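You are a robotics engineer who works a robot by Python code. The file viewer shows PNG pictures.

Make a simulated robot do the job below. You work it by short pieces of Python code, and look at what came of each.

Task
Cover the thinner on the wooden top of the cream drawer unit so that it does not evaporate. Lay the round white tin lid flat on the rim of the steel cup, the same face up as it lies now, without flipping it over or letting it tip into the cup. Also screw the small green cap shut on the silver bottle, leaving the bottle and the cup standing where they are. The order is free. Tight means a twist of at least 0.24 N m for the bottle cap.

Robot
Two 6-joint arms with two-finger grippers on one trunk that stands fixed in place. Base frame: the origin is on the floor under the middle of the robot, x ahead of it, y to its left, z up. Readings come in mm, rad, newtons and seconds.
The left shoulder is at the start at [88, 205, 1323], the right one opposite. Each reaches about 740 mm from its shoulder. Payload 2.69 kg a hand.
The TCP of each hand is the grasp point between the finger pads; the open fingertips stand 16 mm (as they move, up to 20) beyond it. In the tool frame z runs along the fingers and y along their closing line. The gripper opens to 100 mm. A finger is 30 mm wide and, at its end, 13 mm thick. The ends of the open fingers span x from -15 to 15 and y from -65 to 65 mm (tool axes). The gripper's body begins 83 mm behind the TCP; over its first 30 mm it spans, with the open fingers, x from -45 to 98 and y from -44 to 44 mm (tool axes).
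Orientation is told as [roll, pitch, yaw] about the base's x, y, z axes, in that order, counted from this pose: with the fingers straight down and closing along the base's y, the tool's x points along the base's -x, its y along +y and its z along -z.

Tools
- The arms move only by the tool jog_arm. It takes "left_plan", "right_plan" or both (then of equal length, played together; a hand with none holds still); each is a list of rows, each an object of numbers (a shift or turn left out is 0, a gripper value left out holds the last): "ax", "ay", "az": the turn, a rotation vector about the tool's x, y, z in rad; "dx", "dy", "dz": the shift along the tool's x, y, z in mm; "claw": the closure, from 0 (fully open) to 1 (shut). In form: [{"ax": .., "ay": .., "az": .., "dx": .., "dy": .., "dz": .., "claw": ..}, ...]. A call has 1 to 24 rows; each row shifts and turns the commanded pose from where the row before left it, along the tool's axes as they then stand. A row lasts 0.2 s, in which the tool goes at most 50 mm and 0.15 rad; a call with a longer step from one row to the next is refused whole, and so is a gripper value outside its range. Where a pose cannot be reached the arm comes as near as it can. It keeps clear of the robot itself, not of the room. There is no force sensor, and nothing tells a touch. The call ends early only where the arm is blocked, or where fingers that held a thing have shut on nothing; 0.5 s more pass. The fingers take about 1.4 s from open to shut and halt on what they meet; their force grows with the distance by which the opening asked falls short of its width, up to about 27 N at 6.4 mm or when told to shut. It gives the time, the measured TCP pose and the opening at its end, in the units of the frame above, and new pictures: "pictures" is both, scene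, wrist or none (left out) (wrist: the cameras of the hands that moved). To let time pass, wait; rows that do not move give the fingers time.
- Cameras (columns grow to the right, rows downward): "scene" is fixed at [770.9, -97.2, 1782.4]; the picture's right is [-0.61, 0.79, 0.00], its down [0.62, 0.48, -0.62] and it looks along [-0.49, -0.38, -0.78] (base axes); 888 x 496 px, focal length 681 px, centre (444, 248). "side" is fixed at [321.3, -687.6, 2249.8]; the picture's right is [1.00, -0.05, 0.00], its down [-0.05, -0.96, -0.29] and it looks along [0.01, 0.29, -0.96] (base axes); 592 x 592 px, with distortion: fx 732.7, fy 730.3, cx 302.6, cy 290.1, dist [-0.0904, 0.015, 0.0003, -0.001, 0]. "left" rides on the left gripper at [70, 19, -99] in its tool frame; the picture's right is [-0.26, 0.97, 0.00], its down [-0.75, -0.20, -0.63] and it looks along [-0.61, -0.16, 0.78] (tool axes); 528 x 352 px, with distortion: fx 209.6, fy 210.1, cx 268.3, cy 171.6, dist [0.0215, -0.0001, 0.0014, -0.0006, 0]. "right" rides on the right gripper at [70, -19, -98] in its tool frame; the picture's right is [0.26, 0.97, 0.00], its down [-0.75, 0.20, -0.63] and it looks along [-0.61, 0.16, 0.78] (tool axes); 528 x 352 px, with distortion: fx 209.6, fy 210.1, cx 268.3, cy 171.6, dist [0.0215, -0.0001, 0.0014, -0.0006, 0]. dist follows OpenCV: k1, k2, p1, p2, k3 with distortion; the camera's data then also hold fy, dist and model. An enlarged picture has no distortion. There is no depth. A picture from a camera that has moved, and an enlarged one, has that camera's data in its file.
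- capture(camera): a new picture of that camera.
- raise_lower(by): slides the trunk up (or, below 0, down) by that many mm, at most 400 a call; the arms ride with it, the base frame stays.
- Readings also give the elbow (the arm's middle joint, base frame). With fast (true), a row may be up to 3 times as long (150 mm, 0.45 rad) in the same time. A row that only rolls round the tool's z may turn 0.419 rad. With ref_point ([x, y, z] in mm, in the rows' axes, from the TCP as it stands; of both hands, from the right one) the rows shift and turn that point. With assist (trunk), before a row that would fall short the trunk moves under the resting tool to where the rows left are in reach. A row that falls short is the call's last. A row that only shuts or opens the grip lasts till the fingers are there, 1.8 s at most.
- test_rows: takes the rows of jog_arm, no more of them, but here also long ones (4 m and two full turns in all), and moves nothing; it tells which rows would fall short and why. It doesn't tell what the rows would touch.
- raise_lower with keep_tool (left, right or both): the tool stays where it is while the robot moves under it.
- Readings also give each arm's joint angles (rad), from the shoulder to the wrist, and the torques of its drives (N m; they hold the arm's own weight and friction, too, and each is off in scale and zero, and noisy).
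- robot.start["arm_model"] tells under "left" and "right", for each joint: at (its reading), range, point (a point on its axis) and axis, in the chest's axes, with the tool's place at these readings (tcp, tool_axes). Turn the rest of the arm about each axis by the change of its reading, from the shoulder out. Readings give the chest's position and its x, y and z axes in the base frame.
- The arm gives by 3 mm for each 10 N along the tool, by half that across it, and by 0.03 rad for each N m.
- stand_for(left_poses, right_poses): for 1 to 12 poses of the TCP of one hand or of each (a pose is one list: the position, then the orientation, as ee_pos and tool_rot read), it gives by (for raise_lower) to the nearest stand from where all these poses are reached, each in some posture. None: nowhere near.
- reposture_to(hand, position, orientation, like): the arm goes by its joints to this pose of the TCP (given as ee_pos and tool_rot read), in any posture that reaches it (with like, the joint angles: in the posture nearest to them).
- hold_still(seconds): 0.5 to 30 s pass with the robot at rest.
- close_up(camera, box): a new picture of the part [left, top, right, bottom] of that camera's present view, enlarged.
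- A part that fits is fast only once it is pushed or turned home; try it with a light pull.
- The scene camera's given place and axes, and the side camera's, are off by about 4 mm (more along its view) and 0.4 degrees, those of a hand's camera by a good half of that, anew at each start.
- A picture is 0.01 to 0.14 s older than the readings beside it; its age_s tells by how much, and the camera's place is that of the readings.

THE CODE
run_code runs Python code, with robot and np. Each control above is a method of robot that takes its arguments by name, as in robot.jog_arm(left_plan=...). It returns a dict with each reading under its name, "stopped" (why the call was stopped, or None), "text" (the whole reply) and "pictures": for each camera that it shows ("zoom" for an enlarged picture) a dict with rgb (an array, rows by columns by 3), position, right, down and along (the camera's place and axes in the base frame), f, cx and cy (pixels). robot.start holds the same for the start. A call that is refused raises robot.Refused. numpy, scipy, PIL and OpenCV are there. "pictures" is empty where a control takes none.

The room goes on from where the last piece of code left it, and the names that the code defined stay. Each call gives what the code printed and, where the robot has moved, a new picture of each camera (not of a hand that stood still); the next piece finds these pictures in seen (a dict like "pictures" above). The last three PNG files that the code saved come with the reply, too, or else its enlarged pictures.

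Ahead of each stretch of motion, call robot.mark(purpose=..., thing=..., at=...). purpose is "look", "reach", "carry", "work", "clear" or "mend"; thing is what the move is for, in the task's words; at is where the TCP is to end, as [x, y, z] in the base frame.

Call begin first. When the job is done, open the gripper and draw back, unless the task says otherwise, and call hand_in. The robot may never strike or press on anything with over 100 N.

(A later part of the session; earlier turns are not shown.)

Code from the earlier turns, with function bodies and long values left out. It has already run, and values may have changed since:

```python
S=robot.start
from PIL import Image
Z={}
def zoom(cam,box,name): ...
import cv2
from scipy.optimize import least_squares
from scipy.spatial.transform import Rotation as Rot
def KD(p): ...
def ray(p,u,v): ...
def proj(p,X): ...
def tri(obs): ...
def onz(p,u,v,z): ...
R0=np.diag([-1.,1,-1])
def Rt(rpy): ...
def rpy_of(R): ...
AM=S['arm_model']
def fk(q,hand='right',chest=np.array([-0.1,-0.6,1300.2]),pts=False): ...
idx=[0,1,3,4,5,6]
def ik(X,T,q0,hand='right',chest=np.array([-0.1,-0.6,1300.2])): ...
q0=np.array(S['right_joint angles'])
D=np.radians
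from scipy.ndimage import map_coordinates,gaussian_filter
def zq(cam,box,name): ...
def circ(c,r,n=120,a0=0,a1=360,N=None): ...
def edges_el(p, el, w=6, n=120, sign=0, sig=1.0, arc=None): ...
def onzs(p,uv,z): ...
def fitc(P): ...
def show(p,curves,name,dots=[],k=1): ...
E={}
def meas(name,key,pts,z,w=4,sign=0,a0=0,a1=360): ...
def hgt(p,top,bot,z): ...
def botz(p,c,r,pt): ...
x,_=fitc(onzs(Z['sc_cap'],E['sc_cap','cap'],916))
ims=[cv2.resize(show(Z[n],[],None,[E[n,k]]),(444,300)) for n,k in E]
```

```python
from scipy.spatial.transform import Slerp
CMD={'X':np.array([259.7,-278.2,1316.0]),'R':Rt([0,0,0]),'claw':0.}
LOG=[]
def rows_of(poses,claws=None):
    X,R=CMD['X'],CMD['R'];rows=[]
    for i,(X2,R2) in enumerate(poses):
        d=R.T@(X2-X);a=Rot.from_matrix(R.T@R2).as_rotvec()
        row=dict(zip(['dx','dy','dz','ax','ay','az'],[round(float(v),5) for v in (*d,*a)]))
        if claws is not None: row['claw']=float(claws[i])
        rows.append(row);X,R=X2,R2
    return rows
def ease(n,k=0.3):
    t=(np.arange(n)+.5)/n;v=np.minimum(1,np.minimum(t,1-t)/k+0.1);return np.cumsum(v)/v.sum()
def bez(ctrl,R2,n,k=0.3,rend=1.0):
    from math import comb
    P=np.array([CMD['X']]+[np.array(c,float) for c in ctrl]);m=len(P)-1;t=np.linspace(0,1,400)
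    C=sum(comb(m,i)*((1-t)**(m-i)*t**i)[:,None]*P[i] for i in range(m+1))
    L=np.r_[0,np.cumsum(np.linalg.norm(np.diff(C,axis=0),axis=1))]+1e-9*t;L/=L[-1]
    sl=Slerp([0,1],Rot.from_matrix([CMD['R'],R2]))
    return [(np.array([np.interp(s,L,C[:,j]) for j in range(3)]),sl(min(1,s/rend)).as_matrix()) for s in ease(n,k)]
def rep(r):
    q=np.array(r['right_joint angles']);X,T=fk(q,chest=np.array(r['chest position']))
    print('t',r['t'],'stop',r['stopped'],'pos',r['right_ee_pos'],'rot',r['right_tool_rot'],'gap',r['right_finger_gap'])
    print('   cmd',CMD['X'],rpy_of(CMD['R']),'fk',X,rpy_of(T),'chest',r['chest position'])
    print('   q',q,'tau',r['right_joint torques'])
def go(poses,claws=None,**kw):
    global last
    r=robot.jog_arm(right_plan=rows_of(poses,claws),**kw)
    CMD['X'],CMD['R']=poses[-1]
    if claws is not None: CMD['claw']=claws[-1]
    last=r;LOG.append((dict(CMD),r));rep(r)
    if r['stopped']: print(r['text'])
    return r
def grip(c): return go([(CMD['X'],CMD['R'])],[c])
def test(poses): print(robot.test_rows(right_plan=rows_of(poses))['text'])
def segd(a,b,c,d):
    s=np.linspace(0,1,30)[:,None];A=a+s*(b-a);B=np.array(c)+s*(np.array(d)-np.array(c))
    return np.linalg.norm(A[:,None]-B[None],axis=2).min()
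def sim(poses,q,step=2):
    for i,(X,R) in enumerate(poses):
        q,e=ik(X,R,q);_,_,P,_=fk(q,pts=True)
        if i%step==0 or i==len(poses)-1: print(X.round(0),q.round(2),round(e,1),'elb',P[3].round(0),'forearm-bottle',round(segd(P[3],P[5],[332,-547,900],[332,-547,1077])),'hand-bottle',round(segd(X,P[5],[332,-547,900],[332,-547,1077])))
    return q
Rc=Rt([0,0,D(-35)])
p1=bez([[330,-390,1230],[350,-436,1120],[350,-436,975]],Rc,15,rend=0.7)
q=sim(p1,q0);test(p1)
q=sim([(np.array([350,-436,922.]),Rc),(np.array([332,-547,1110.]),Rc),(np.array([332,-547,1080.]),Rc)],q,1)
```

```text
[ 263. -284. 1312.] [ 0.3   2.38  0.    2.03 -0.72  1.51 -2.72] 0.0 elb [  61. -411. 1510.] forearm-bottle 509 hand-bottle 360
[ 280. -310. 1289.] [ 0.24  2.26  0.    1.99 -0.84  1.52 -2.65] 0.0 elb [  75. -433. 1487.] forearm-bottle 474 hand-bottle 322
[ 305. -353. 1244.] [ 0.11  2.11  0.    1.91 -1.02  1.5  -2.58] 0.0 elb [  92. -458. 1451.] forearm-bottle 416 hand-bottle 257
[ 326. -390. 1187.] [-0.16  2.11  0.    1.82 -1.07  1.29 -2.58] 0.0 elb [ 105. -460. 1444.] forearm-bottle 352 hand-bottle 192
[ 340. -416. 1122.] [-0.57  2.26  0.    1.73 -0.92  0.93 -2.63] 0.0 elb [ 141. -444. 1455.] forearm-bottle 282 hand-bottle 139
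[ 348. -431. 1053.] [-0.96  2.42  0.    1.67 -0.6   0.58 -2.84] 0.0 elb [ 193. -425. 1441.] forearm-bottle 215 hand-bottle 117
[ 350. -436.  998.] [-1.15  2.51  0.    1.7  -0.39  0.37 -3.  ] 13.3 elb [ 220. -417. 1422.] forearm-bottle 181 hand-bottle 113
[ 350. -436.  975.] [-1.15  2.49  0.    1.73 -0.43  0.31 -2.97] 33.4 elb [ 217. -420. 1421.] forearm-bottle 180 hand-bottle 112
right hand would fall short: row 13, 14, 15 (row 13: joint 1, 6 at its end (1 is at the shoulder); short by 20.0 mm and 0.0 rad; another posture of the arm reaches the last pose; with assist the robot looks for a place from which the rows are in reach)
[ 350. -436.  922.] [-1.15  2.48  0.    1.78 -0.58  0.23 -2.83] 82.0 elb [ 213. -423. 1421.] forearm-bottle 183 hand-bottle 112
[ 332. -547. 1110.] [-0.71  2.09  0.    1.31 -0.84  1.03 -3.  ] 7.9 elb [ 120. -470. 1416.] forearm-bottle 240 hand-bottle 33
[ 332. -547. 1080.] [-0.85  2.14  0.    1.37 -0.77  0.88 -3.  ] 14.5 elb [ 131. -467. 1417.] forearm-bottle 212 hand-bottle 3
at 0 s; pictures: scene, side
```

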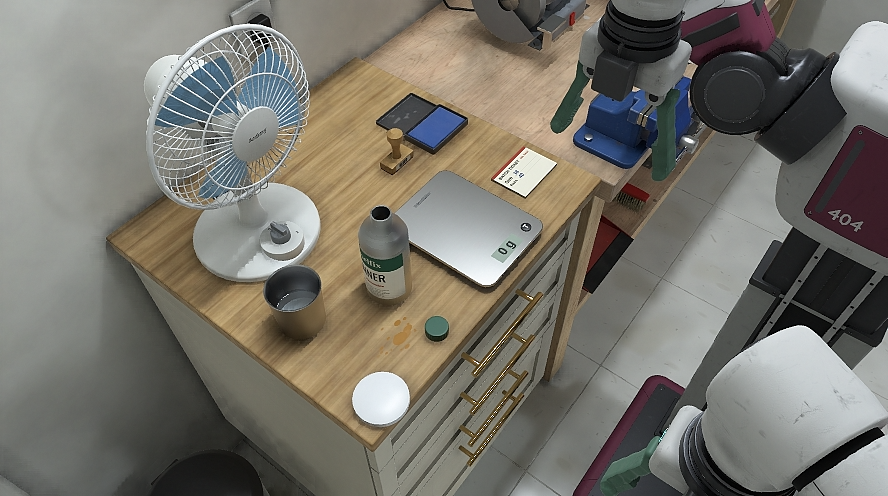

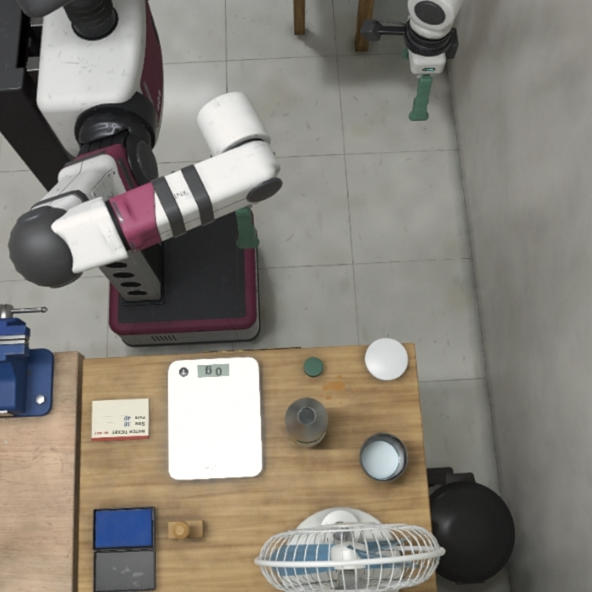

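```python
def follow(X0,R0_,X1,R1,q,ch,n=12):
    sl=Slerp([0,1],Rot.from_matrix([R0_,R1]));em=0;sm=9
    for s in np.linspace(0,1,n+1)[1:]:
        q,e=ik(X0+s*(X1-X0),sl(s).as_matrix(),q,chest=ch);em=max(em,e);sm=min(sm,smin(q))
    return q,em,sm
def jac(q):
    X,T,P,A=fk(q,pts=True);return np.array([np.r_[np.cross(A[i],(X-P[i])/1000),A[i]] for i in idx]).T
def smin(q):
    J=jac(q);J[3:]*=.2;return np.linalg.svd(J)[1][-1]
for dz in (-100,-150,-200,-250,-300):
    ch=np.array([-0.1,-0.6,1300.2+dz]);print('trunk',dz)
    q=q0;X0=CMD['X']+[0,0,dz];Ra=CMD['R']
    for n,X,rpy in [('capup',[350,-438,975],[0,0,D(-55)]),('cap',[350,-438,922],[0,0,D(-55)]),('botup',[331,-548,1110],[0,0,D(-45)]),('bot',[331,-548,1080],[0,0,D(-45)]),
                ('lid',[489,-428,920],[0,D(-15),D(-80)]),('cupup',[459,-613,1030],[0,D(-15),D(-80)]),('cup',[459,-613,1005],[0,D(-15),D(-80)]),('cup10',[459,-613,1005],[0,D(-10),D(-70)])]:
        X=np.array(X,float);q,e,sm=follow(X0,Ra,X,Rt(rpy),q,ch);X0,Ra=X,Rt(rpy)
        print('  ',n,q,round(e,1),round(sm,3),round(smin(q),3),fk(q,chest=ch,pts=True)[2][3].round(0))
```

```text
trunk -100
   capup [-0.866  2.369  0.     1.644 -0.676  0.698 -2.45 ] 0.0 0.019 0.049 [ 178. -432. 1347.]
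   cap [-1.118  2.491  0.     1.649 -0.385  0.465 -2.671] 0.0 0.047 0.047 [ 215. -419. 1326.]
   botup [-0.322  2.045  0.     1.15  -1.006  1.478 -2.825] 0.0 0.019 0.021 [ 106. -471. 1322.]
   bot [-0.425  2.043  0.     1.194 -0.969  1.365 -2.825] 0.0 0.02 0.021 [ 107. -473. 1318.]
   lid [-1.104  2.566  0.     1.644 -0.036  0.183 -2.531] 84.3 0.024 0.024 [ 230. -403. 1331.]
   cupup [-1.152  2.503  0.     0.951 -0.334  0.805 -2.423] 76.0 0.033 0.044 [ 219. -418. 1322.]
   cup [-1.152  2.491  0.     1.037 -0.36   0.704 -2.394] 43.8 0.044 0.046 [ 216. -420. 1321.]
   cup10 [-1.152  2.458  0.     1.034 -0.262  0.732 -2.661] 48.5 0.045 0.045 [ 209. -426. 1320.]
trunk -150
   capup [-0.619  2.267  0.     1.63  -0.841  0.943 -2.336] 0.0 0.02 0.046 [ 146. -443. 1303.]
   cap [-0.881  2.376  0.     1.644 -0.664  0.684 -2.459] 0.0 0.047 0.049 [ 180. -431. 1296.]
   botup [-0.278  2.121  0.     1.045 -0.956  1.602 -2.879] 0.0 0.02 0.028 [ 111. -460. 1292.]
   bot [-0.289  2.068  0.     1.113 -0.999  1.535 -2.84 ] 0.0 0.023 0.023 [ 107. -468. 1279.]
   lid [-0.982  2.566  0.     1.54  -0.331  0.406 -2.229] 70.7 0.03 0.045 [ 222. -398. 1300.]
   cupup [-1.152  2.523  0.     0.764 -0.293  1.015 -2.474] 62.9 0.037 0.037 [ 223. -414. 1273.]
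   cup [-1.152  2.514  0.     0.86  -0.311  0.91  -2.449] 28.2 0.037 0.041 [ 221. -416. 1272.]
   cup10 [-1.152  2.481  0.     0.855 -0.227  0.94  -2.694] 34.0 0.04 0.04 [ 214. -422. 1271.]
trunk -200
   capup [-0.395  2.201  0.     1.594 -0.924  1.18  -2.284] 0.0 0.024 0.041 [ 124. -450. 1254.]
   cap [-0.634  2.273  0.     1.632 -0.834  0.928 -2.341] 0.0 0.041 0.047 [ 147. -442. 1253.]
   botup [-0.328  2.232  0.     0.887 -0.846  1.709 -2.976] 0.0 0.024 0.035 [ 122. -443. 1264.]
   bot [-0.29   2.164  0.     0.99  -0.916  1.644 -2.914] 0.0 0.032 0.032 [ 114. -454. 1251.]
   lid [-0.853  2.566  0.     1.485 -0.469  0.586 -2.096] 60.7 0.035 0.054 [ 212. -392. 1268.]
   cupup [-1.152  2.538  0.     0.57  -0.268  1.215 -2.519] 53.4 0.027 0.027 [ 226. -411. 1223.]
   cup [-1.152  2.531  0.     0.668 -0.279  1.118 -2.497] 20.4 0.027 0.032 [ 225. -413. 1223.]
   cup10 [-1.152  2.499  0.     0.665 -0.205  1.146 -2.724] 27.0 0.031 0.031 [ 218. -419. 1222.]
trunk -250
   capup [-0.238  2.198  0.     1.529 -0.927  1.369 -2.288] 0.0 0.032 0.041 [ 114. -448. 1211.]
   cap [-0.407  2.203  0.     1.597 -0.922  1.167 -2.286] 0.0 0.04 0.041 [ 125. -450. 1204.]
   botup [-0.307  2.307  0.     0.772 -0.817  1.811 -3.002] 10.3 0.031 0.037 [ 127. -429. 1231.]
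   bot [-0.336  2.268  0.     0.827 -0.82   1.755 -3.002] 9.6 0.036 0.036 [ 126. -437. 1222.]
   lid [-0.733  2.566  0.     1.433 -0.537  0.75  -2.041] 54.3 0.039 0.058 [ 201. -387. 1233.]
   cupup [-1.152  2.549  0.     0.377 -0.254  1.392 -2.561] 47.8 0.015 0.015 [ 228. -409. 1173.]
   cup [-1.152  2.544  0.     0.473 -0.26   1.307 -2.541] 22.2 0.016 0.021 [ 227. -410. 1173.]
   cup10 [-1.152  2.513  0.     0.474 -0.19   1.333 -2.751] 27.2 0.02 0.02 [ 221. -416. 1172.]
trunk -300
   capup [-0.162  2.258  0.     1.43  -0.868  1.506 -2.338] 0.0 0.042 0.048 [ 111. -437. 1177.]
   cap [-0.245  2.197  0.     1.534 -0.929  1.359 -2.286] 0.0 0.041 0.041 [ 114. -448. 1160.]
   botup [-0.278  2.375  0.     0.673 -0.805  1.891 -3.002] 26.9 0.036 0.036 [ 129. -416. 1196.]
   bot [-0.293  2.335  0.     0.733 -0.813  1.845 -3.002] 25.9 0.036 0.037 [ 128. -424. 1187.]
   lid [-0.625  2.566  0.     1.372 -0.567  0.904 -2.029] 52.0 0.036 0.06 [ 189. -383. 1196.]
   cupup [-1.152  2.557  0.     0.191 -0.247  1.539 -2.599] 46.3 0.003 0.003 [ 230. -407. 1124.]
   cup [-1.152  2.553  0.     0.283 -0.249  1.47  -2.58 ] 31.6 0.004 0.009 [ 229. -408. 1124.]
   cup10 [-1.152  2.524  0.     0.287 -0.182  1.493 -2.776] 34.0 0.008 0.008 [ 223. -414. 1123.]
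at 0 s; pictures: none, as the robot has not moved
```

```python
ch0=np.array([-0.1,-0.6,1300.2])
Rc=Rt([0,0,D(-35)])
for Xe in ([350,-425,1060.],[350,-430,1000.]):
    Xe=np.array(Xe)
    qe,e=ik(Xe,Rc,[0.18,1.3,0,1.65,-1.8,1.7,-2.5]);print(qe,e,smin(qe))
    for s in np.linspace(0,1,11):
        X,T,P,A=fk(q0+s*(qe-q0),pts=True)
        print(X.round(0),np.degrees(rpy_of(T)).round(0),P[3].round(0),round(segd(P[3],P[5],[332,-547,900],[332,-547,1077])),round(segd(X,P[5],[332,-547,900],[332,-547,1077])))
for dz in (40,0,-50):
    ch=ch0+[0,0,dz];print('trunk',dz)
    q=qe;X0=Xe+[0,0,dz];Ra=Rc
    for n,X,rpy in [('cap',[350,-438,922],[0,0,D(-35)]),('up',[350,-445,1100],[0,0,D(-35)]),('botup',[331,-548,1110],[0,0,D(-35)]),('bot',[331,-548,1080],[0,0,D(-35)]),('botup',[331,-548,1125],[0,0,D(-35)]),
                ('lid',[489,-428,920],[0,D(-15),D(-80)]),('cupup',[459,-613,1030],[0,D(-15),D(-80)]),('cup',[459,-613,1005],[0,D(-15),D(-80)]),('cup10',[459,-613,1005],[0,D(-10),D(-70)])]:
        X=np.array(X,float);q,e,sm=follow(X0,Ra,X,Rt(rpy),q,ch);X0,Ra=X,Rt(rpy);P=fk(q,chest=ch,pts=True)[2]
        print('  ',n,q,round(e,1),round(sm,3),round(smin(q),3),P[3].round(0),round(segd(P[3],P[5],[332,-547,900],[332,-547,1077])))
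```

```text
[ 0.156  1.305  0.     1.67  -1.818  1.745 -2.387] 2.067352764601997e-13 0.060039660355699076
[ 259. -278. 1316.] [ 0. -0.  0.] [  57. -407. 1514.] 515 367
[ 274. -300. 1303.] [ 0. -1. -2.] [  68. -428. 1493.] 489 340
[ 288. -322. 1287.] [ 0. -3. -4.] [  77. -447. 1469.] 461 311
[ 302. -342. 1269.] [ 1. -4. -7.] [  86. -464. 1443.] 432 282
[ 315. -361. 1247.] [  1.  -4. -10.] [  95. -477. 1416.] 402 252
[ 327. -378. 1222.] [  1.  -4. -14.] [ 102. -487. 1386.] 370 223
[ 337. -393. 1194.] [  2.  -4. -17.] [ 109. -494. 1356.] 338 193
[ 344. -406. 1164.] [  2.  -4. -22.] [ 114. -498. 1325.] 306 166
[ 349. -416. 1131.] [  2.  -3. -26.] [ 118. -498. 1293.] 274 143
[ 351. -422. 1096.] [  1.  -2. -31.] [ 122. -495. 1262.] 242 128
[ 350. -425. 1060.] [ -0.  -0. -35.] [ 124. -488. 1231.] 211 123
[ 0.098  1.165  0.     1.605 -1.972  1.678 -2.47 ] 3.3394901130152913e-13 0.07346928927740057
[ 259. -278. 1316.] [ 0. -0.  0.] [  57. -407. 1514.] 515 367
[ 278. -303. 1301.] [ 0. -2. -1.] [  69. -431. 1490.] 485 336
[ 296. -327. 1282.] [ 1. -4. -3.] [  80. -452. 1463.] 453 303
[ 313. -349. 1259.] [ 1. -5. -6.] [  90. -469. 1433.] 419 269
[ 328. -370. 1232.] [ 2. -6. -9.] [  99. -483. 1401.] 384 235
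[ 341. -389. 1201.] [  2.  -6. -13.] [ 106. -492. 1367.] 347 201
[ 351. -405. 1166.] [  3.  -6. -17.] [ 111. -497. 1331.] 310 169
[ 357. -418. 1128.] [  3.  -5. -22.] [ 115. -498. 1296.] 272 141
[ 359. -426. 1087.] [  2.  -4. -26.] [ 118. -495. 1260.] 235 124
[ 357. -431. 1044.] [  1.  -2. -31.] [ 118. -488. 1225.] 199 118
[ 350. -430. 1000.] [ -0.  -0. -35.] [ 117. -476. 1190.] 168 118
trunk 40
   cap [ 0.066  0.895  0.     1.344 -2.245  1.492 -2.688] 0.0 0.076 0.09 [ 114. -436. 1163.] 121
   up [ 0.132  1.341  0.     1.602 -1.794  1.704 -2.461] 0.0 0.058 0.058 [ 119. -491. 1280.] 243
   botup [ 0.014  1.497  0.     1.235 -1.644  1.559 -2.862] 0.0 0.046 0.046 [  99. -499. 1320.] 238
   bot [ 0.017  1.419  0.     1.219 -1.718  1.535 -2.874] 0.0 0.047 0.053 [ 100. -497. 1298.] 208
   botup [ 0.014  1.536  0.     1.238 -1.608  1.572 -2.859] 0.0 0.042 0.042 [  99. -500. 1331.] 253
   lid [ 0.536  0.628  0.     0.922 -2.809  1.451 -1.941] 0.0 0.051 0.068 [ 242. -366. 1160.] 189
   cupup [ 0.755  1.026  0.     0.386 -2.556  1.314 -2.442] 0.0 0.025 0.025 [ 250. -434. 1270.] 175
   cup [ 0.843  0.986  0.     0.147 -2.597  1.157 -2.519] 0.0 0.006 0.006 [ 268. -423. 1279.] 163
   cup10 [ 0.866  1.007  0.     0.058 -2.501  1.145 -2.786] 7.0 0.0 0.0 [ 268. -425. 1287.] 164
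trunk 0
   cap [ 0.065  0.986  0.     1.446 -2.157  1.564 -2.616] 0.0 0.075 0.09 [ 113. -452. 1144.] 120
   up [ 0.175  1.435  0.     1.609 -1.695  1.743 -2.44 ] 0.0 0.049 0.049 [ 121. -496. 1268.] 239
   botup [ 0.017  1.598  0.     1.238 -1.55   1.595 -2.859] 0.0 0.036 0.036 [  99. -500. 1309.] 238
   bot [ 0.014  1.523  0.     1.238 -1.62   1.568 -2.86 ] 0.0 0.036 0.043 [  99. -500. 1287.] 208
   botup [ 0.022  1.633  0.     1.233 -1.519  1.612 -2.861] 0.0 0.032 0.032 [  99. -499. 1319.] 253
   lid [ 0.533  0.68   0.     1.069 -2.766  1.594 -1.917] 0.0 0.042 0.079 [ 239. -378. 1128.] 176
   cupup [ 0.742  1.083  0.     0.531 -2.53   1.453 -2.404] 0.0 0.036 0.036 [ 240. -444. 1239.] 163
   cup [ 0.743  1.048  0.     0.454 -2.544  1.372 -2.423] 0.0 0.031 0.031 [ 245. -438. 1232.] 147
   cup10 [ 0.94   1.053  0.     0.066 -2.548  1.248 -2.788] 0.2 0.0 0.0 [ 271. -428. 1269.] 161
trunk -50
   cap [ 0.079  1.108  0.     1.54  -2.034  1.632 -2.535] 0.0 0.074 0.079 [ 114. -469. 1125.] 117
   up [ 0.256  1.529  0.     1.592 -1.598  1.816 -2.432] 0.0 0.04 0.04 [ 126. -497. 1249.] 232
   botup [ 0.053  1.704  0.     1.211 -1.464  1.665 -2.873] 0.0 0.024 0.024 [ 101. -497. 1290.] 237
   bot [ 0.025  1.644  0.     1.231 -1.509  1.618 -2.862] 0.0 0.024 0.031 [  99. -499. 1272.] 208
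   botup [ 0.08   1.725  0.     1.197 -1.454  1.699 -2.879] 0.0 0.022 0.022 [ 102. -496. 1297.] 251
   lid [ 0.559  0.747  0.     1.195 -2.707  1.747 -1.892] 0.0 0.032 0.087 [ 241. -391. 1094.] 163
   cupup [ 0.785  1.145  0.     0.614 -2.523  1.585 -2.396] 0.0 0.041 0.041 [ 237. -451. 1209.] 148
   cup [ 0.757  1.115  0.     0.582 -2.523  1.522 -2.395] 0.0 0.04 0.04 [ 238. -448. 1198.] 131
   cup10 [ 0.85   1.122  0.     0.384 -2.492  1.486 -2.682] 0.0 0.025 0.025 [ 249. -444. 1215.] 139
at 0 s; pictures: none, as the robot has not moved
```

```python
Xe=np.array([350,-433,1020.])
qe,e=ik(Xe,Rc,qe)
robot.mark(purpose='reach',thing='small green cap',at=[350,-437,923])
r=robot.reposture_to(hand='right',position=Xe.tolist(),orientation=[0,0,float(D(-35))],like=qe.tolist())
CMD['X'],CMD['R']=Xe,Rc;last=r;LOG.append((dict(CMD),r));rep(r);print(r['text'])
```

```text
t 2.6 stop None pos [350.2, -433.7, 1020.2] rot [0.0, 0.004, -0.608] gap 99.8
   cmd [ 350. -433. 1020.] [ 0.     0.    -0.611] fk [ 349.857 -434.088 1020.304] [ 0.     0.002 -0.607] chest [-0.1, -0.6, 1300.3]
   q [ 0.11   1.223  0.     1.611 -1.911  1.691 -2.464] tau [8.48, 8.3, 0.4, 2.64, 0.93, 0.03, 0.02]
t: 2.6
left_ee_pos: [531.2, -51.9, 1244.2]
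left_tool_rot: [-0.002, -0.001, 0.0]
left_finger_gap: 99.9
left_joint angles: [1.826, -0.009, 0.0, 0.246, -2.751, 1.937, -2.674]
left_joint torques: [10.0, 5.35, 0.42, 3.38, 0.56, 0.01, 0.06]
left_elbow: [346.6, 91.0, 1387.1]
right_ee_pos: [350.2, -433.7, 1020.2]
right_tool_rot: [0.0, 0.004, -0.608]
right_finger_gap: 99.8
right_joint angles: [0.11, 1.223, 0.0, 1.611, -1.911, 1.691, -2.464]
right_joint torques: [8.48, 8.3, 0.4, 2.64, 0.93, 0.03, 0.02]
right_elbow: [113.9, -482.0, 1204.8]
trunk travel left (down, up): [-858.0, 82.0]
chest position: [-0.1, -0.6, 1300.3]
chest axes: [[1.0, 0.0, -0.0002], [0.0, 1.0, 0.0002], [0.0002, -0.0002, 1.0]]
at 3 s; pictures: scene, right, side
```

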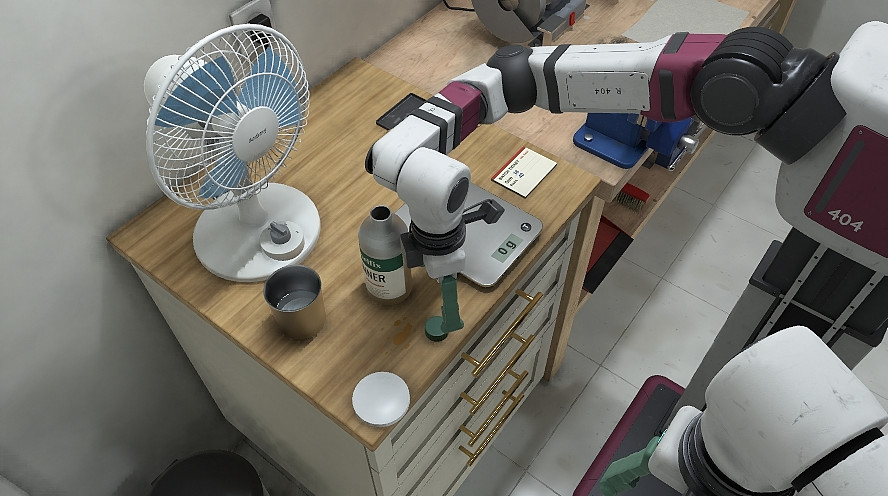

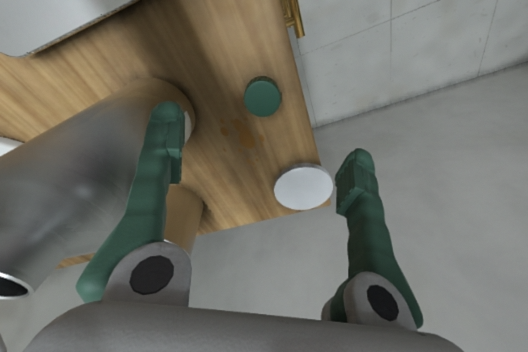

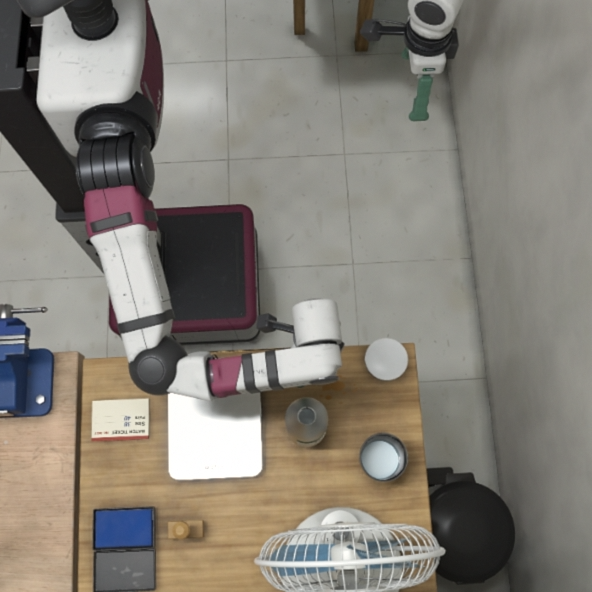

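```python
POSE={'r_all':(np.array(S['right_ee_pos']),Rt(S['right_tool_rot']),np.array([259.7,-278.2,1316.0]),Rt([0,0,0]))}
def zr(box,name):
    p=zq('right',box,name);POSE[name]=(np.array(last['right_ee_pos']),Rt(last['right_tool_rot']),CMD['X'].copy(),CMD['R'].copy());return p
zr([215,65,310,128],'r1_cap');zr([255,155,350,218],'r1_lid');zr([100,95,240,190],'r1_f1');zr([290,135,430,230],'r1_f2')
def mosaic(names,out='m',cols=2,k=1):
    ims=[Z[n]['rgb'] if isinstance(n,str) else n for n in names];h=max(i.shape[0] for i in ims);w=max(i.shape[1] for i in ims)
    M=np.zeros((h*((len(ims)+cols-1)//cols),w*cols,3),np.uint8)
    for j,i in enumerate(ims): M[h*(j//cols):h*(j//cols)+i.shape[0],w*(j%cols):w*(j%cols)+i.shape[1]]=i
    Image.fromarray(cv2.resize(M,None,fx=k,fy=k,interpolation=cv2.INTER_CUBIC)).save(out+'.png')
mosaic(['r1_cap','r1_lid','r1_f1','r1_f2'])
zoom('scene',[400,260,500,350],'sc_f1')
```

```text
sc_f1 (496, 888, 3) {'position': array([ 770.9,  -97.2, 1782.4]), 'right': array([-0.611,  0.792,  0.   ]), 'down': array([ 0.62 ,  0.478, -0.622]), 'along': array([-0.492, -0.38 , -0.783]), 'f': 3755.1, 'cx': 410.9, 'cy': -66.1, 'age_s': 0.043}
at 3 s; pictures: m.png, sc_f1.png
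```

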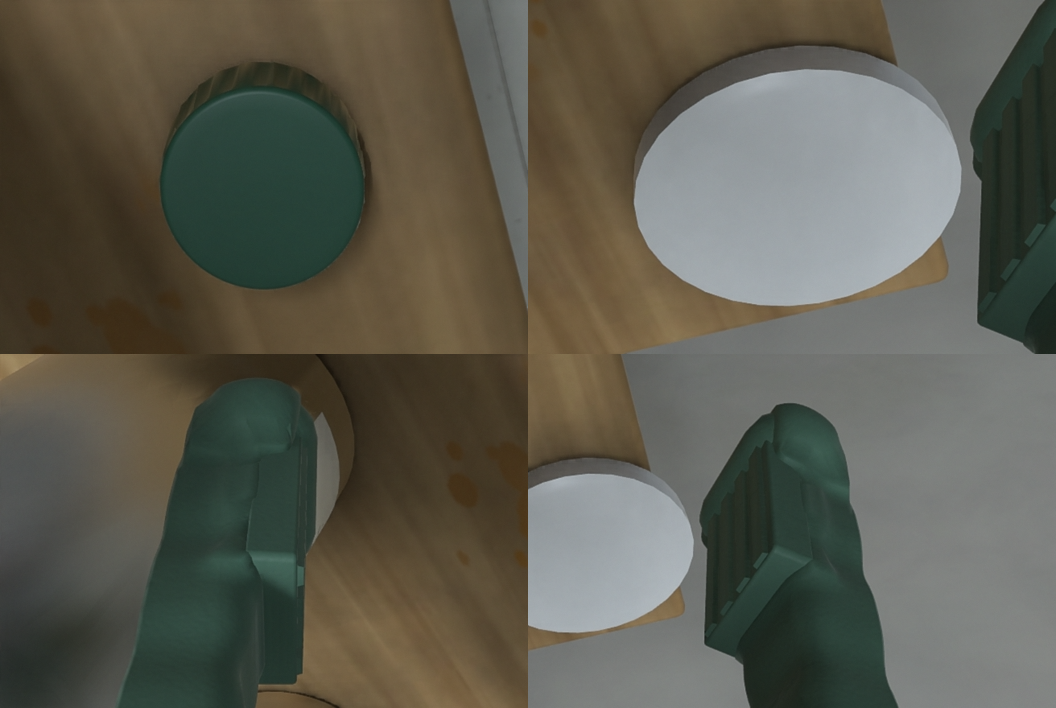

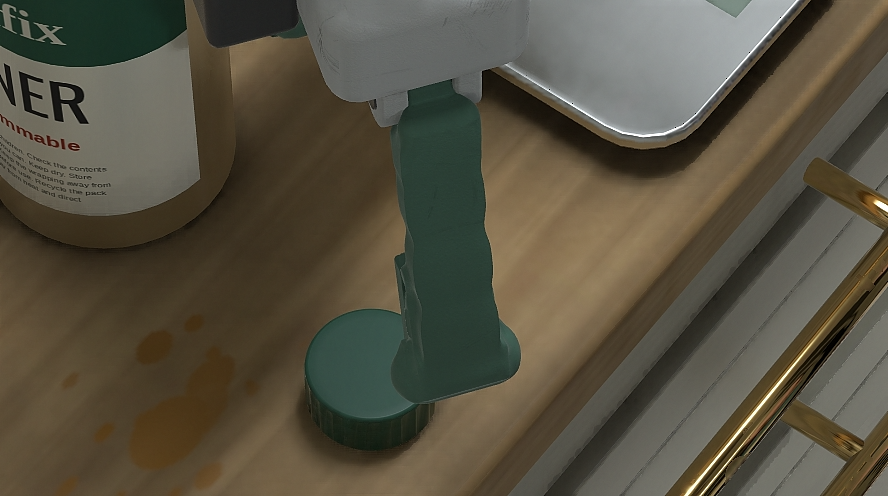

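```python
zr([130,135,218,194],'r1_p1');zr([305,165,393,224],'r1_p2')
def enh(n,g=2.2): return np.clip(Z[n]['rgb'].astype(float)*g,0,255).astype(np.uint8)
mosaic([enh('r1_p1'),enh('r1_p2')],k=1.5)
meas('r1_cap','cap',[(161,186),(365,190),(263,86),(265,289)],916,w=3)
meas('r1_lid','lid',[(107,200),(433,175),(282,69),(255,306)],911,sign=-1)
x,_=fitc(onzs(Z['r1_lid'],E['r1_lid','lid'],911));print('lid bottom',botz(Z['r1_lid'],x[:2],x[2],(280,45.5)))
x,_=fitc(onzs(Z['r1_cap'],E['r1_cap','cap'],916));print('cap bottom',botz(Z['r1_cap'],x[:2],x[2]+.4,(263,62)))
for n in ('r_all','r1_cap'):
    p=Z[n];X,R=POSE[n][:2];print(R.T@(p['position']-X),R.T@p['right'],R.T@p['down'],R.T@p['along'])
```

```text
r1_cap cap [ 349.47  -439.599   17.752] 0.04 75
r1_lid lid [ 486.029 -432.036   39.691] 0.07 89
lid bottom 901.9577297116203
cap bottom 903.1479339275385
[ 68.904 -19.402 -98.057] [0.259 0.966 0.   ] [-0.751  0.202 -0.628] [-0.607  0.163  0.778]
[ 69.592 -18.555 -97.322] [0.259 0.966 0.001] [-0.75   0.201 -0.63 ] [-0.608  0.162  0.777]
at 3 s; pictures: m.png
```

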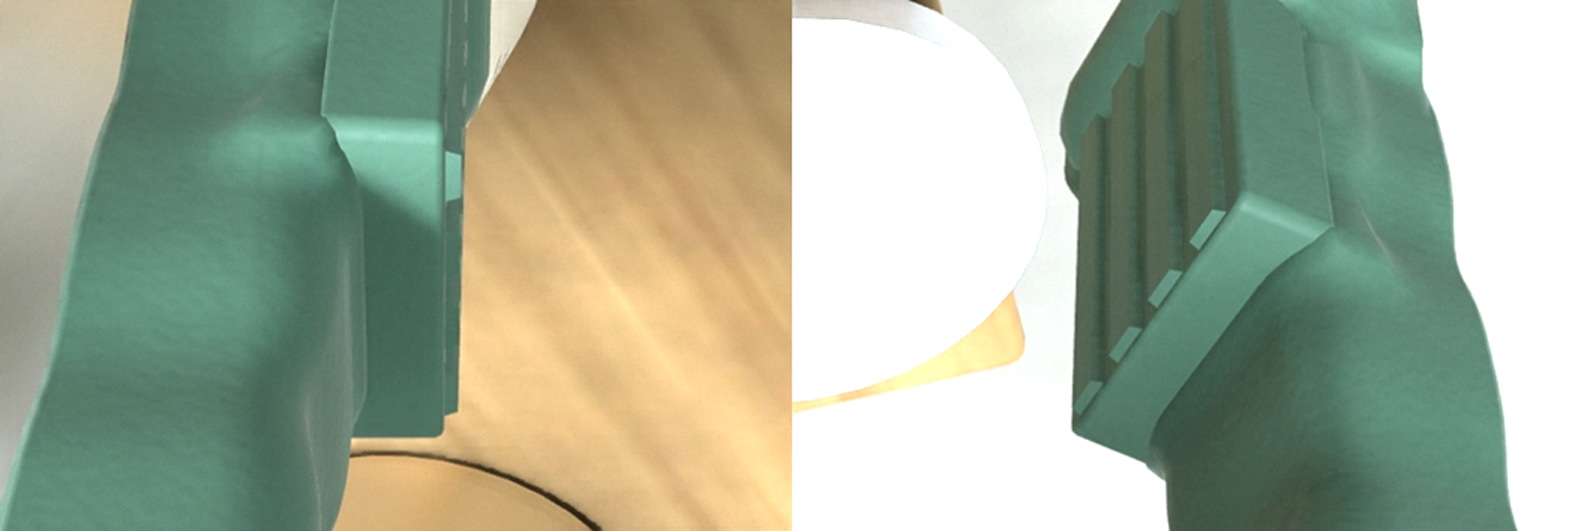

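```python
HC={'position':np.array([69.6,-18.7,-97.8]),'right':np.array([0.2588,0.9659,0]),'down':np.array([-0.7507,0.2011,-0.6293]),'along':np.array([-0.6079,0.1629,0.7771])}
def camfix(name,x):
    p=dict(Z[name])
    if name[0]=='r':
        d=x['hc'];Rr=Rot.from_rotvec(d[3:]).as_matrix();Xm,Rm,Xc,Rcm=POSE[name]
        e=x.get('pose_'+name.split('_')[0],np.zeros(6))
        X=Xm+e[:3];R=Rot.from_rotvec(e[3:]).as_matrix()@Rm
        p['position']=X+R@(HC['position']+d[:3])
        for k in('right','down','along'): p[k]=R@Rr@HC[k]
    else:
        d=x[{'sc':'sc','sd':'sd','l_':'lc'}[name[:2]]];Rr=Rot.from_rotvec(d[3:]).as_matrix()
        p['position']=p['position']+d[:3]
        for k in('right','down','along'): p[k]=Rr@p[k]
    return p
def camtool(name,x):
    p=dict(Z[name]);d=x['hc'];Rr=Rot.from_rotvec(d[3:]).as_matrix();p['position']=HC['position']+d[:3]
    for k in('right','down','along'): p[k]=Rr@HC[k]
    return p
def onzv(p,uv,z):
    d=((uv[:,0]-p['cx'])/p['f'])[:,None]*p['right']+((uv[:,1]-p['cy'])/p['f'])[:,None]*p['down']+p['along']
    return p['position']+d*((z-p['position'][2])/d[:,2])[:,None]
PADS=[('r1_p1','pad1',(1,-1),(461/1.5,154/1.5)),('r1_p1','pad1',(-1,-1),(458/1.5,411/1.5)),('r1_p2','pad1',(1,1),(418/1.5,210/1.5)),('r1_p2','pad1',(-1,1),(282/1.5,407/1.5))]
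B={'hc':np.zeros(6),'sc':np.zeros(6),'sd':np.zeros(6),'lc':np.zeros(6),'cap':np.array([350,-437,916,17.8]),'lid':np.array([488,-429,911,39.8]),'mouth':np.array([332,-547,1077,12.9]),'cup':np.array([460,-613,985,41.3]),'pad1':np.array([10,50,-15.])}
PRI={'hc':[2]*3+[.004]*3,'lc':[2]*3+[.005]*3,'sc':[4]*3+[.006]*3,'sd':[4,4,7]+[.006]*3}
EXTRA=[]
def ba(verbose=True):
    global B
    for n,k in E:
        if n[0]=='r': B.setdefault('pose_'+n.split('_')[0],np.zeros(6))
    ks=list(B);sz=np.cumsum([0]+[len(B[k]) for k in ks])
    un=lambda v:{k:v[sz[i]:sz[i+1]] for i,k in enumerate(ks)}
    def f(v):
        x=un(v);res=[x[k]/np.array(s) for k,s in PRI.items()]+[x[k]/np.array([.4]*3+[.0015]*3) for k in ks if k.startswith('pose_')]
        for (n,k),e in E.items():
            P=onzv(camfix(n,x),e,x[k][2]);d=np.linalg.norm(P[:,:2]-x[k][:2],axis=1)-x[k][3]
            res.append(d*W[n,k]/(0.15*np.sqrt(len(e)/3)))
        for n,k,(sx,sy),uv in PADS:
            res.append((proj(camtool(n,x),x[k]*[sx,sy,1])[0]-uv)/1.5)
        for g in EXTRA: res.append(np.atleast_1d(g(x)))
        return np.concatenate(res)
    W={}
    for (n,k),e in E.items():
        P=onzv(camfix(n,B),e,B[k][2]);c,_=fitc(P);W[n,k]=(abs(np.linalg.norm(P[:,:2]-c[:2],axis=1)-c[2])<0.35)*1.
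    r=least_squares(f,np.concatenate([B[k] for k in ks]),x_scale='jac');B=un(r.x);sd=un(np.sqrt(np.diag(np.linalg.inv(r.jac.T@r.jac))))
    print('cost',r.cost)
    for k in ks:
        if verbose or not k.startswith('pose'): print(k,B[k],'+-',sd[k][:3].round(1))
ba()
```

```text
cost 16.035616761673694
hc [-0.7    0.715 -0.35   0.003  0.    -0.001] +- [1.1 0.4 1.6]
sc [-1.748 -1.526  0.415 -0.004 -0.003 -0.002] +- [2.7 2.  2.1]
sd [-2.29  -1.363  0.107 -0.002  0.001  0.001] +- [2.2 2.4 2.9]
lc [-1.351 -0.608 -0.458  0.001  0.004 -0.003] +- [1.7 1.3 1.7]
cap [ 350.454 -439.736  915.89    17.736] +- [1.2 0.6 2.1]
lid [ 486.93  -431.829  911.077   39.771] +- [1.4 0.7 2. ]
mouth [ 331.597 -549.557 1077.221   12.905] +- [1.1 0.7 1.8]
cup [ 459.216 -615.116  986.945   41.277] +- [1.3 0.9 1.9]
pad1 [  8.661  41.795 -20.278] +- [0.2 0.7 2. ]
pose_r [-0.028 -0.06   0.101 -0.     0.    -0.   ] +- [0.4 0.4 0.4]
pose_r1 [ 0.123  0.113 -0.087  0.    -0.     0.   ] +- [0.4 0.4 0.4]
at 3 s; pictures: none, as the robot has not moved
```

```python
def onx(name,u,v,xx,ax=0):
    o,d=ray(camtool(name,B),u,v);return o+d*(xx-o[ax])/d[ax]
print('far rib tip',onx('r1_p2',(1085-792)/1.5,122/1.5,-8.66),'base',onx('r1_p2',282/1.5,407/1.5,-8.66))
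print('2nd rib tip',onx('r1_p2',(1112-792)/1.5,82/1.5,-3.7),'base',onx('r1_p2',(1109-792)/1.5,357/1.5,-3.7))
print('3rd rib tip',onx('r1_p2',(1145-792)/1.5,33/1.5,1.2),'base',onx('r1_p2',(1148-792)/1.5,301/1.5,1.2))
Z['r1_full']=seen['right']
print('pivots',onx('r1_full',152,274,13),onx('r1_full',383,302,13))
# finger 2 outline in the scene picture, on the plane y_tool=const
X,R=POSE['r1_cap'][:2];p=camfix('sc_f1',B)
for uv in [(391,372),(521,355),(415,403),(505,380),(460,392)]:
    o,d=ray(p,*uv);o=R.T@(o-X);d=R.T@d
    print(uv,[ (o+d*(y-o[1])/d[1]).round(1) for y in (52,57,62)])
print('tip ball',onx('r1_f2',805-528,437-354,8.5),onx('r1_f1',255,415-354,8.5))
```

```text
far rib tip [-8.66  50.902  9.397] base [ -8.66   41.923 -20.315]
2nd rib tip [-3.7   50.192  8.088] base [ -3.7    41.681 -20.577]
3rd rib tip [ 1.2   50.169  7.827] base [  1.2    41.71  -20.468]
pivots [ 13.    -31.521 -74.264] [ 13.     30.765 -74.243]
(391, 372) [array([-15. ,  52. ,  15.4]), array([-16.5,  57. ,   7. ]), array([-17.9,  62. ,  -1.4])]
(521, 355) [array([18.3, 52. , 24.1]), array([16.5, 57. , 15.6]), array([14.7, 62. ,  7.1])]
(415, 403) [array([-9.1, 52. , 32.8]), array([-10.6,  57. ,  24.2]), array([-12.1,  62. ,  15.6])]
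(505, 380) [array([14.3, 52. , 33.7]), array([12.5, 57. , 25.1]), array([10.8, 62. , 16.5])]
(460, 392) [array([ 2.6, 52. , 33.5]), array([ 0.9, 57. , 24.9]), array([-0.7, 62. , 16.3])]
tip ball [ 8.5   62.093 14.944] [  8.5   -59.508  13.776]
at 3 s; pictures: none, as the robot has not moved
```

```python
p=bez([[350.4,-439.3,990],[350.4,-439.3,945]],Rc,5)
r=go(p,[0.15,0.3,0.42,0.42,0.42])
zr([215,100,310,163],'r2_cap');zr([150,95,360,235],'r2_all')
zoom('scene',[390,270,490,360],'sc_f2');mosaic(['r2_cap','r2_all'])
```

```text
t 4.0 stop None pos [351.9, -439.2, 944.7] rot [0.0, 0.002, -0.608] gap 58.5
   cmd [ 350.4 -439.3  945. ] [ 0.     0.    -0.611] fk [ 350.756 -439.337  945.418] [-0.002  0.001 -0.607] chest [0.0, -0.7, 1300.3]
   q [ 0.073  1.042  0.     1.487 -2.103  1.6   -2.585] tau [7.83, 7.93, 0.61, 3.16, 0.85, -0.05, -0.07]
sc_f2 (496, 888, 3) {'position': array([ 770.9,  -97.2, 1782.4]), 'right': array([-0.611,  0.792,  0.   ]), 'down': array([ 0.62 ,  0.478, -0.622]), 'along': array([-0.492, -0.38 , -0.783]), 'f': 3755.1, 'cx': 466.0, 'cy': -121.2, 'age_s': 0.049}
at 4 s; pictures: scene, right, side, sc_f2.png, m.png
```

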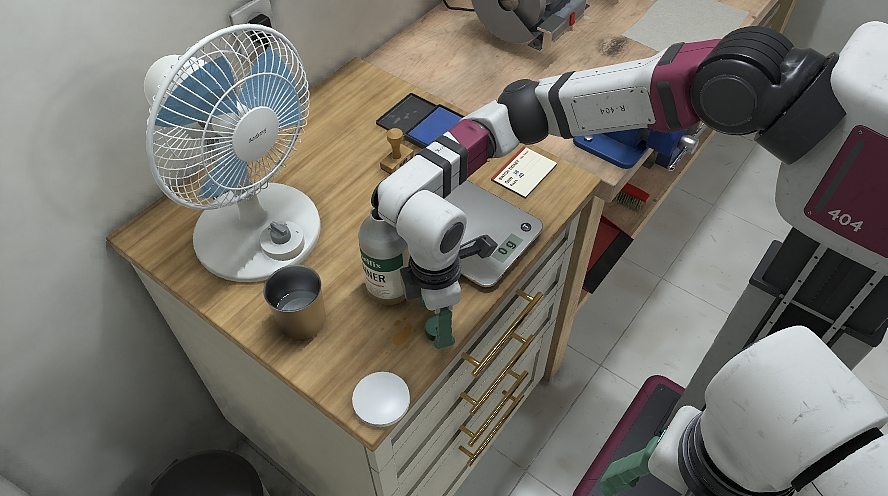

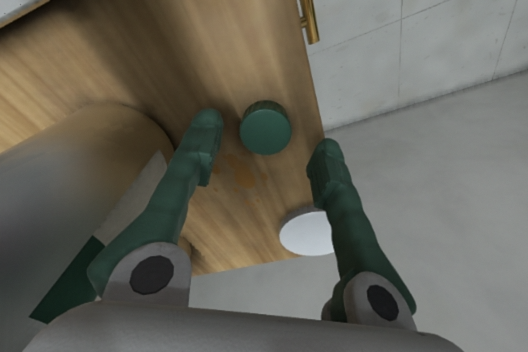

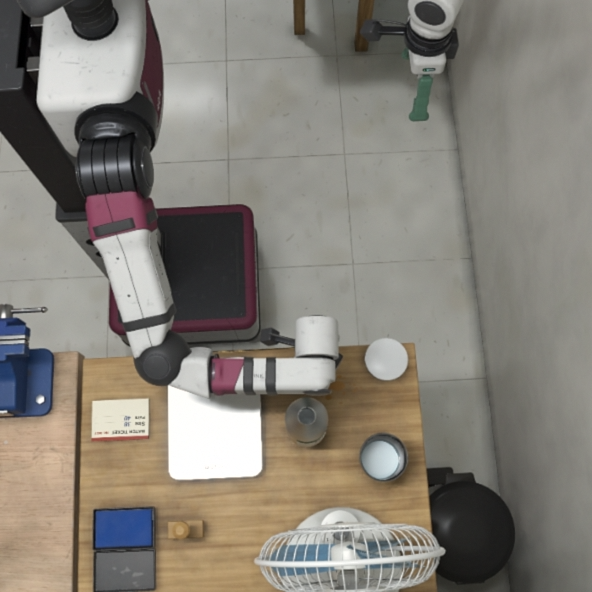

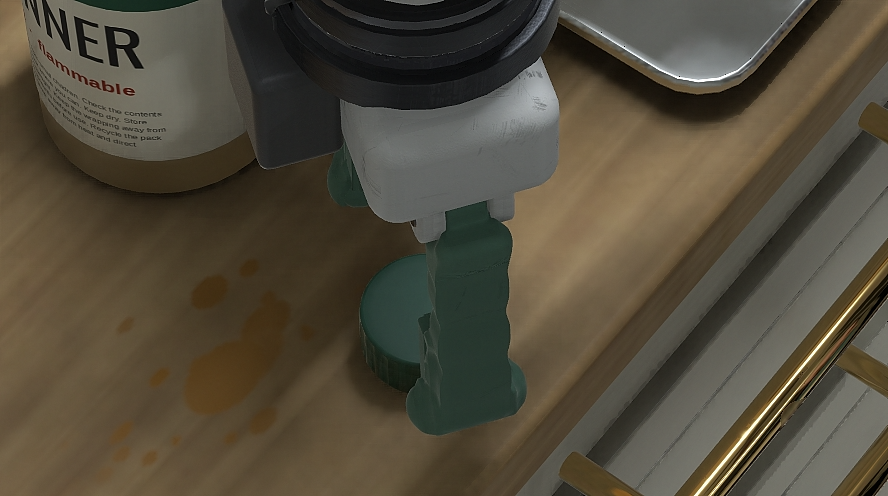

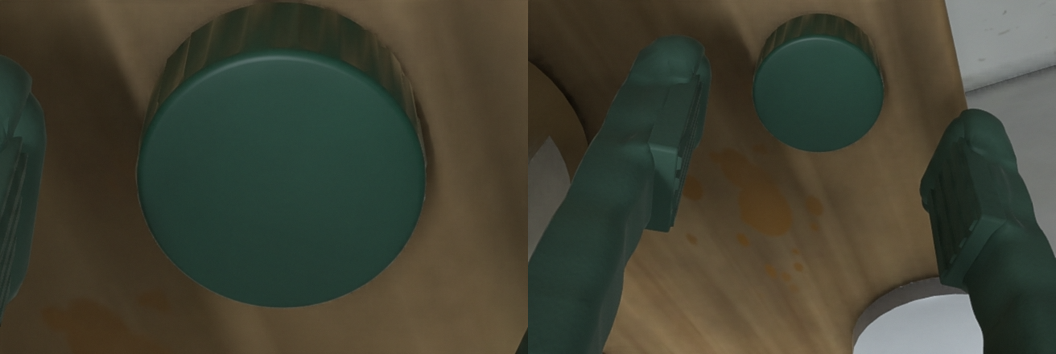

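```python
def pose(r):
    X,T=fk(np.array(r['right_joint angles']),chest=np.array([-0.1,-0.6,r['chest position'][2]]))
    return 0.6*X+0.4*np.array(r['right_ee_pos']),Rot.from_matrix([T,Rt(r['right_tool_rot'])]).mean([.6,.4]).as_matrix()
for n in POSE:
    rr={'r':S,'r1':LOG[0][1],'r2':LOG[1][1]}[n.split('_')[0]];POSE[n]=(*pose(rr),*POSE[n][2:])
def zr(box,name):
    p=zq('right',box,name);POSE[name]=(*pose(last),CMD['X'].copy(),CMD['R'].copy());return p
G=[1,-1,0]  # green inside -> not green outside
meas('r2_cap','cap',[(138,180),(426,182),(280,49),(282,307)],916,w=3,sign=[3,-3,0])
meas('r1_cap','cap',[(161,186),(365,190),(263,86),(265,289)],916,w=3,sign=[3,-3,0])
zr([165,140,253,199],'r2_p1');zr([280,160,368,219],'r2_p2')
mosaic([enh('r2_p1',2.6),enh('r2_p2',2.6),show(Z['r2_cap'],[],None,[E['r2_cap','cap']]),show(Z['r1_cap'],[],None,[E['r1_cap','cap']])],k=1.5)
ba()
```

```text
r2_cap cap [ 348.927 -439.317   17.618] 0.04 90
r1_cap cap [ 349.509 -439.621   17.716] 0.01 90
cost 17.94084880880388
hc [-0.718  0.857 -0.239  0.004  0.001 -0.001] +- [1.1 0.4 1.6]
sc [-1.638 -1.501  0.723 -0.004 -0.003 -0.002] +- [2.7 2.  2. ]
sd [-2.028 -1.01   1.393 -0.003  0.001  0.001] +- [2.2 2.4 2.7]
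lc [-1.473 -0.59  -0.536  0.001  0.004 -0.004] +- [1.7 1.3 1.7]
cap [ 349.958 -440.282  914.98    17.766] +- [1.1 0.5 1.9]
lid [ 486.634 -432.354  910.243   39.828] +- [1.3 0.6 1.8]
mouth [ 331.197 -550.099 1076.794   12.921] +- [1.1 0.6 1.7]
cup [ 458.916 -615.829  986.305   41.338] +- [1.2 0.8 1.8]
pad1 [  8.661  41.797 -20.086] +- [0.2 0.7 1.9]
pose_r [-0.019 -0.061  0.128 -0.    -0.    -0.   ] +- [0.4 0.4 0.4]
pose_r1 [-0.245  0.014 -0.283  0.     0.001  0.   ] +- [0.3 0.3 0.4]
pose_r2 [ 0.359  0.096  0.165  0.    -0.     0.   ] +- [0.3 0.3 0.4]
at 4 s; pictures: m.png
```

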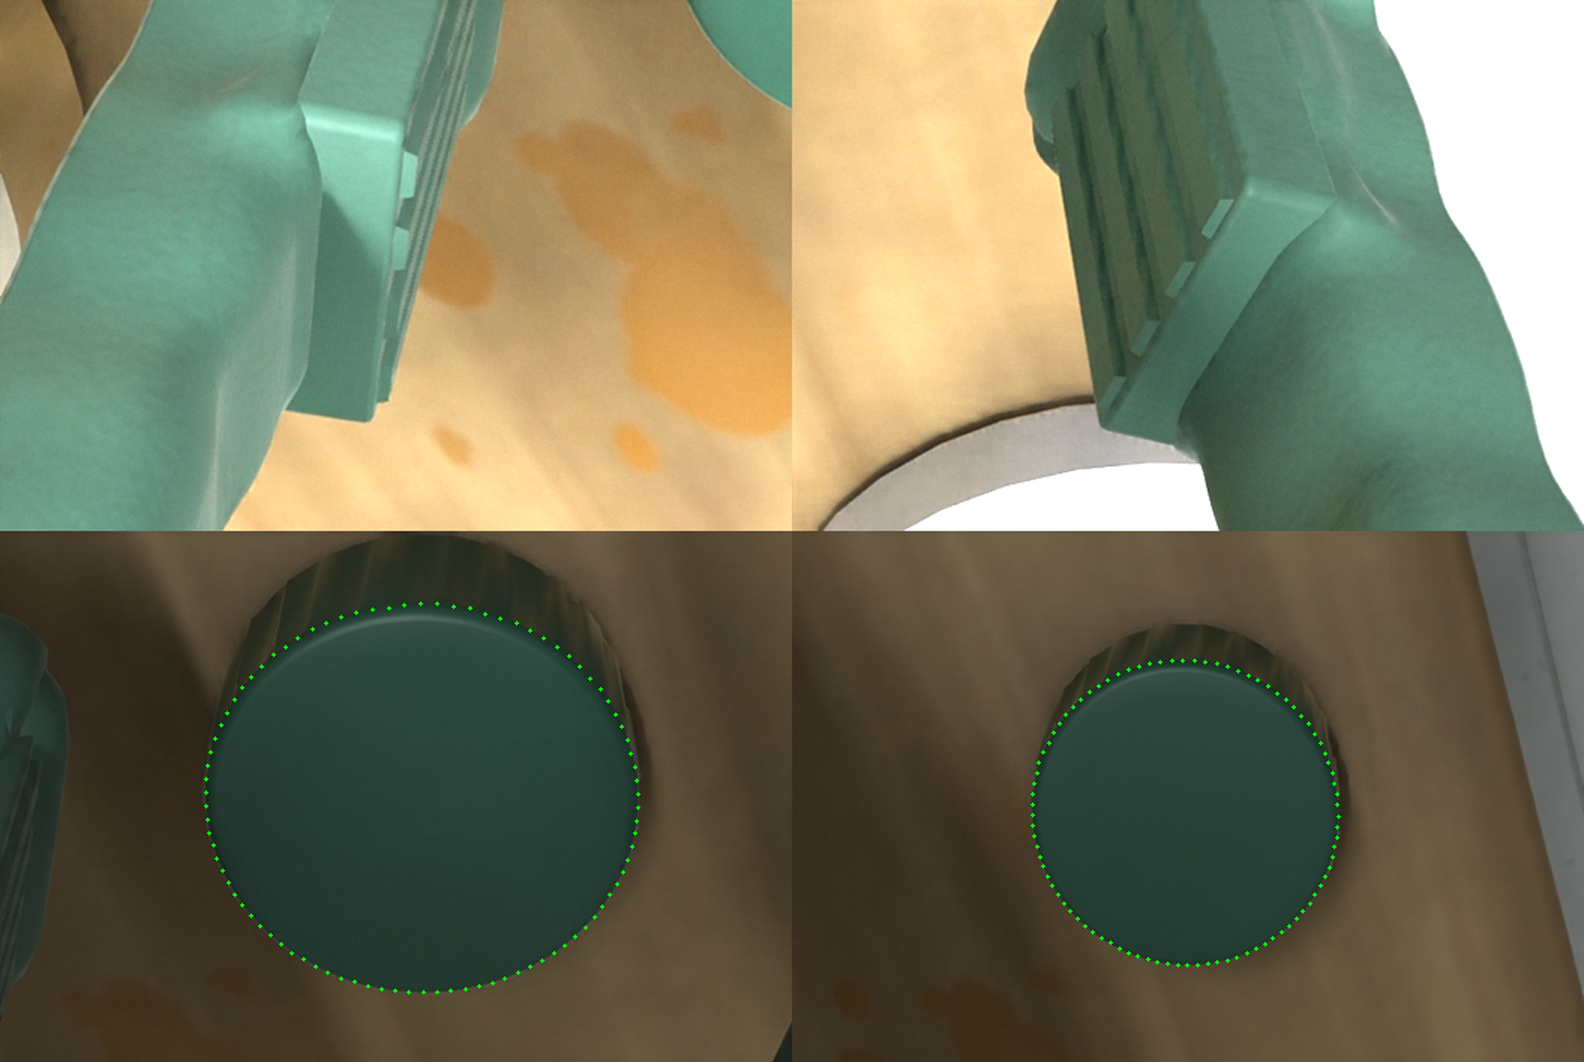

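```python
PADS+=[('r2_p1','pad2',(1,-1),(417/1.5,156/1.5)),('r2_p1','pad2',(-1,-1),(388/1.5,401/1.5)),('r2_p2','pad2',(1,1),(427/1.5,199/1.5)),('r2_p2','pad2',(-1,1),(311/1.5,404/1.5))]
B['pad2']=np.array([8.6,29,-18.])
ba(False)
a=B['pad2'][0]
print('rib tip',onx('r2_p2',(1057-792)/1.5,93/1.5,-a),onx('r1_p2',(1085-792)/1.5,122/1.5,-a))
p=camfix('r2_cap',B);print('table by cap',botz(p,B['cap'][:2],B['cap'][3]+.3,(283,2.5)))
p=camfix('r1_lid',B);print('table by lid',botz(p,B['lid'][:2],B['lid'][3],(280,45.5)))
p=camfix('sc_lid',B);print('table by lid',botz(p,B['lid'][:2],B['lid'][3],(390,416.5)))
X,R=POSE['r2_cap'][:2];p=camfix('sc_f2',B)
for uv in [(406,405),(526,385),(466,396),(470,428)]:
    o,d=ray(p,*uv);o=R.T@(o-X);d=R.T@d
    print(uv,[ (o+d*(y-o[1])/d[1]).round(1) for y in (31,36,41)])
```

```text
cost 19.960740401756603
hc [-0.783  0.894 -0.243  0.004  0.001 -0.   ] +- [1.1 0.4 1.6]
sc [-1.539 -1.619  0.747 -0.004 -0.004 -0.002] +- [2.7 2.  2. ]
sd [-2.066 -1.015  1.431 -0.003  0.001  0.001] +- [2.1 2.4 2.7]
lc [-1.459 -0.636 -0.551  0.001  0.004 -0.004] +- [1.7 1.3 1.7]
cap [ 349.984 -440.31   914.948   17.767] +- [1.1 0.5 1.9]
lid [ 486.666 -432.429  910.203   39.83 ] +- [1.3 0.6 1.8]
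mouth [ 331.185 -550.122 1076.774   12.922] +- [1.1 0.6 1.7]
cup [ 458.886 -615.903  986.274   41.34 ] +- [1.2 0.8 1.8]
pad1 [  8.653  41.765 -20.136] +- [0.2 0.6 1.9]
pad2 [  8.642  28.856 -19.269] +- [0.2 0.5 1.9]
rib tip [-8.642 31.029 11.913] [-8.642 50.801  9.512]
table by cap 901.0373590358064
table by lid 901.2494373344285
table by lid 900.9923413291692
(406, 405) [array([-15.2,  31. ,  20.1]), array([-16.5,  36. ,  11.3]), array([-17.9,  41. ,   2.5])]
(526, 385) [array([18. , 31. , 27.1]), array([16.3, 36. , 18.2]), array([14.6, 41. ,  9.3])]
(466, 396) [array([ 1.3, 31. , 24.1]), array([-0.2, 36. , 15.2]), array([-1.7, 41. ,  6.3])]
(470, 428) [array([ 2.4, 31. , 41.3]), array([ 0.8, 36. , 32.3]), array([-0.7, 41. , 23.2])]
at 4 s; pictures: none, as the robot has not moved
```

```python
p=bez([[349.3,-440.4,923]],Rc,3)
r=go(p+[p[-1]],[0.42,0.42,0.42,1.0])
zr([205,100,335,187],'r3_cap');zoom('scene',[390,270,490,360],'sc_f3');mosaic([enh('r3_cap')],cols=1,k=2)
```

```text
t 6.0 stop None pos [349.7, -441.3, 922.9] rot [0.0, 0.004, -0.608] gap 35.8
   cmd [ 349.3 -440.4  923. ] [ 0.     0.    -0.611] fk [ 349.191 -441.022  923.231] [ 0.001  0.002 -0.607] chest [-0.2, -0.6, 1300.3]
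   q [ 0.063  0.995  0.     1.438 -2.147  1.56  -2.627] tau [8.7, 7.36, 0.53, 3.66, 0.87, 0.04, 0.0]
sc_f3 (496, 888, 3) {'position': array([ 770.9,  -97.2, 1782.4]), 'right': array([-0.611,  0.792,  0.   ]), 'down': array([ 0.62 ,  0.478, -0.622]), 'along': array([-0.492, -0.38 , -0.783]), 'f': 3755.1, 'cx': 466.0, 'cy': -121.2, 'age_s': 0.02}
at 6 s; pictures: scene, right, side, sc_f3.png, m.png
```

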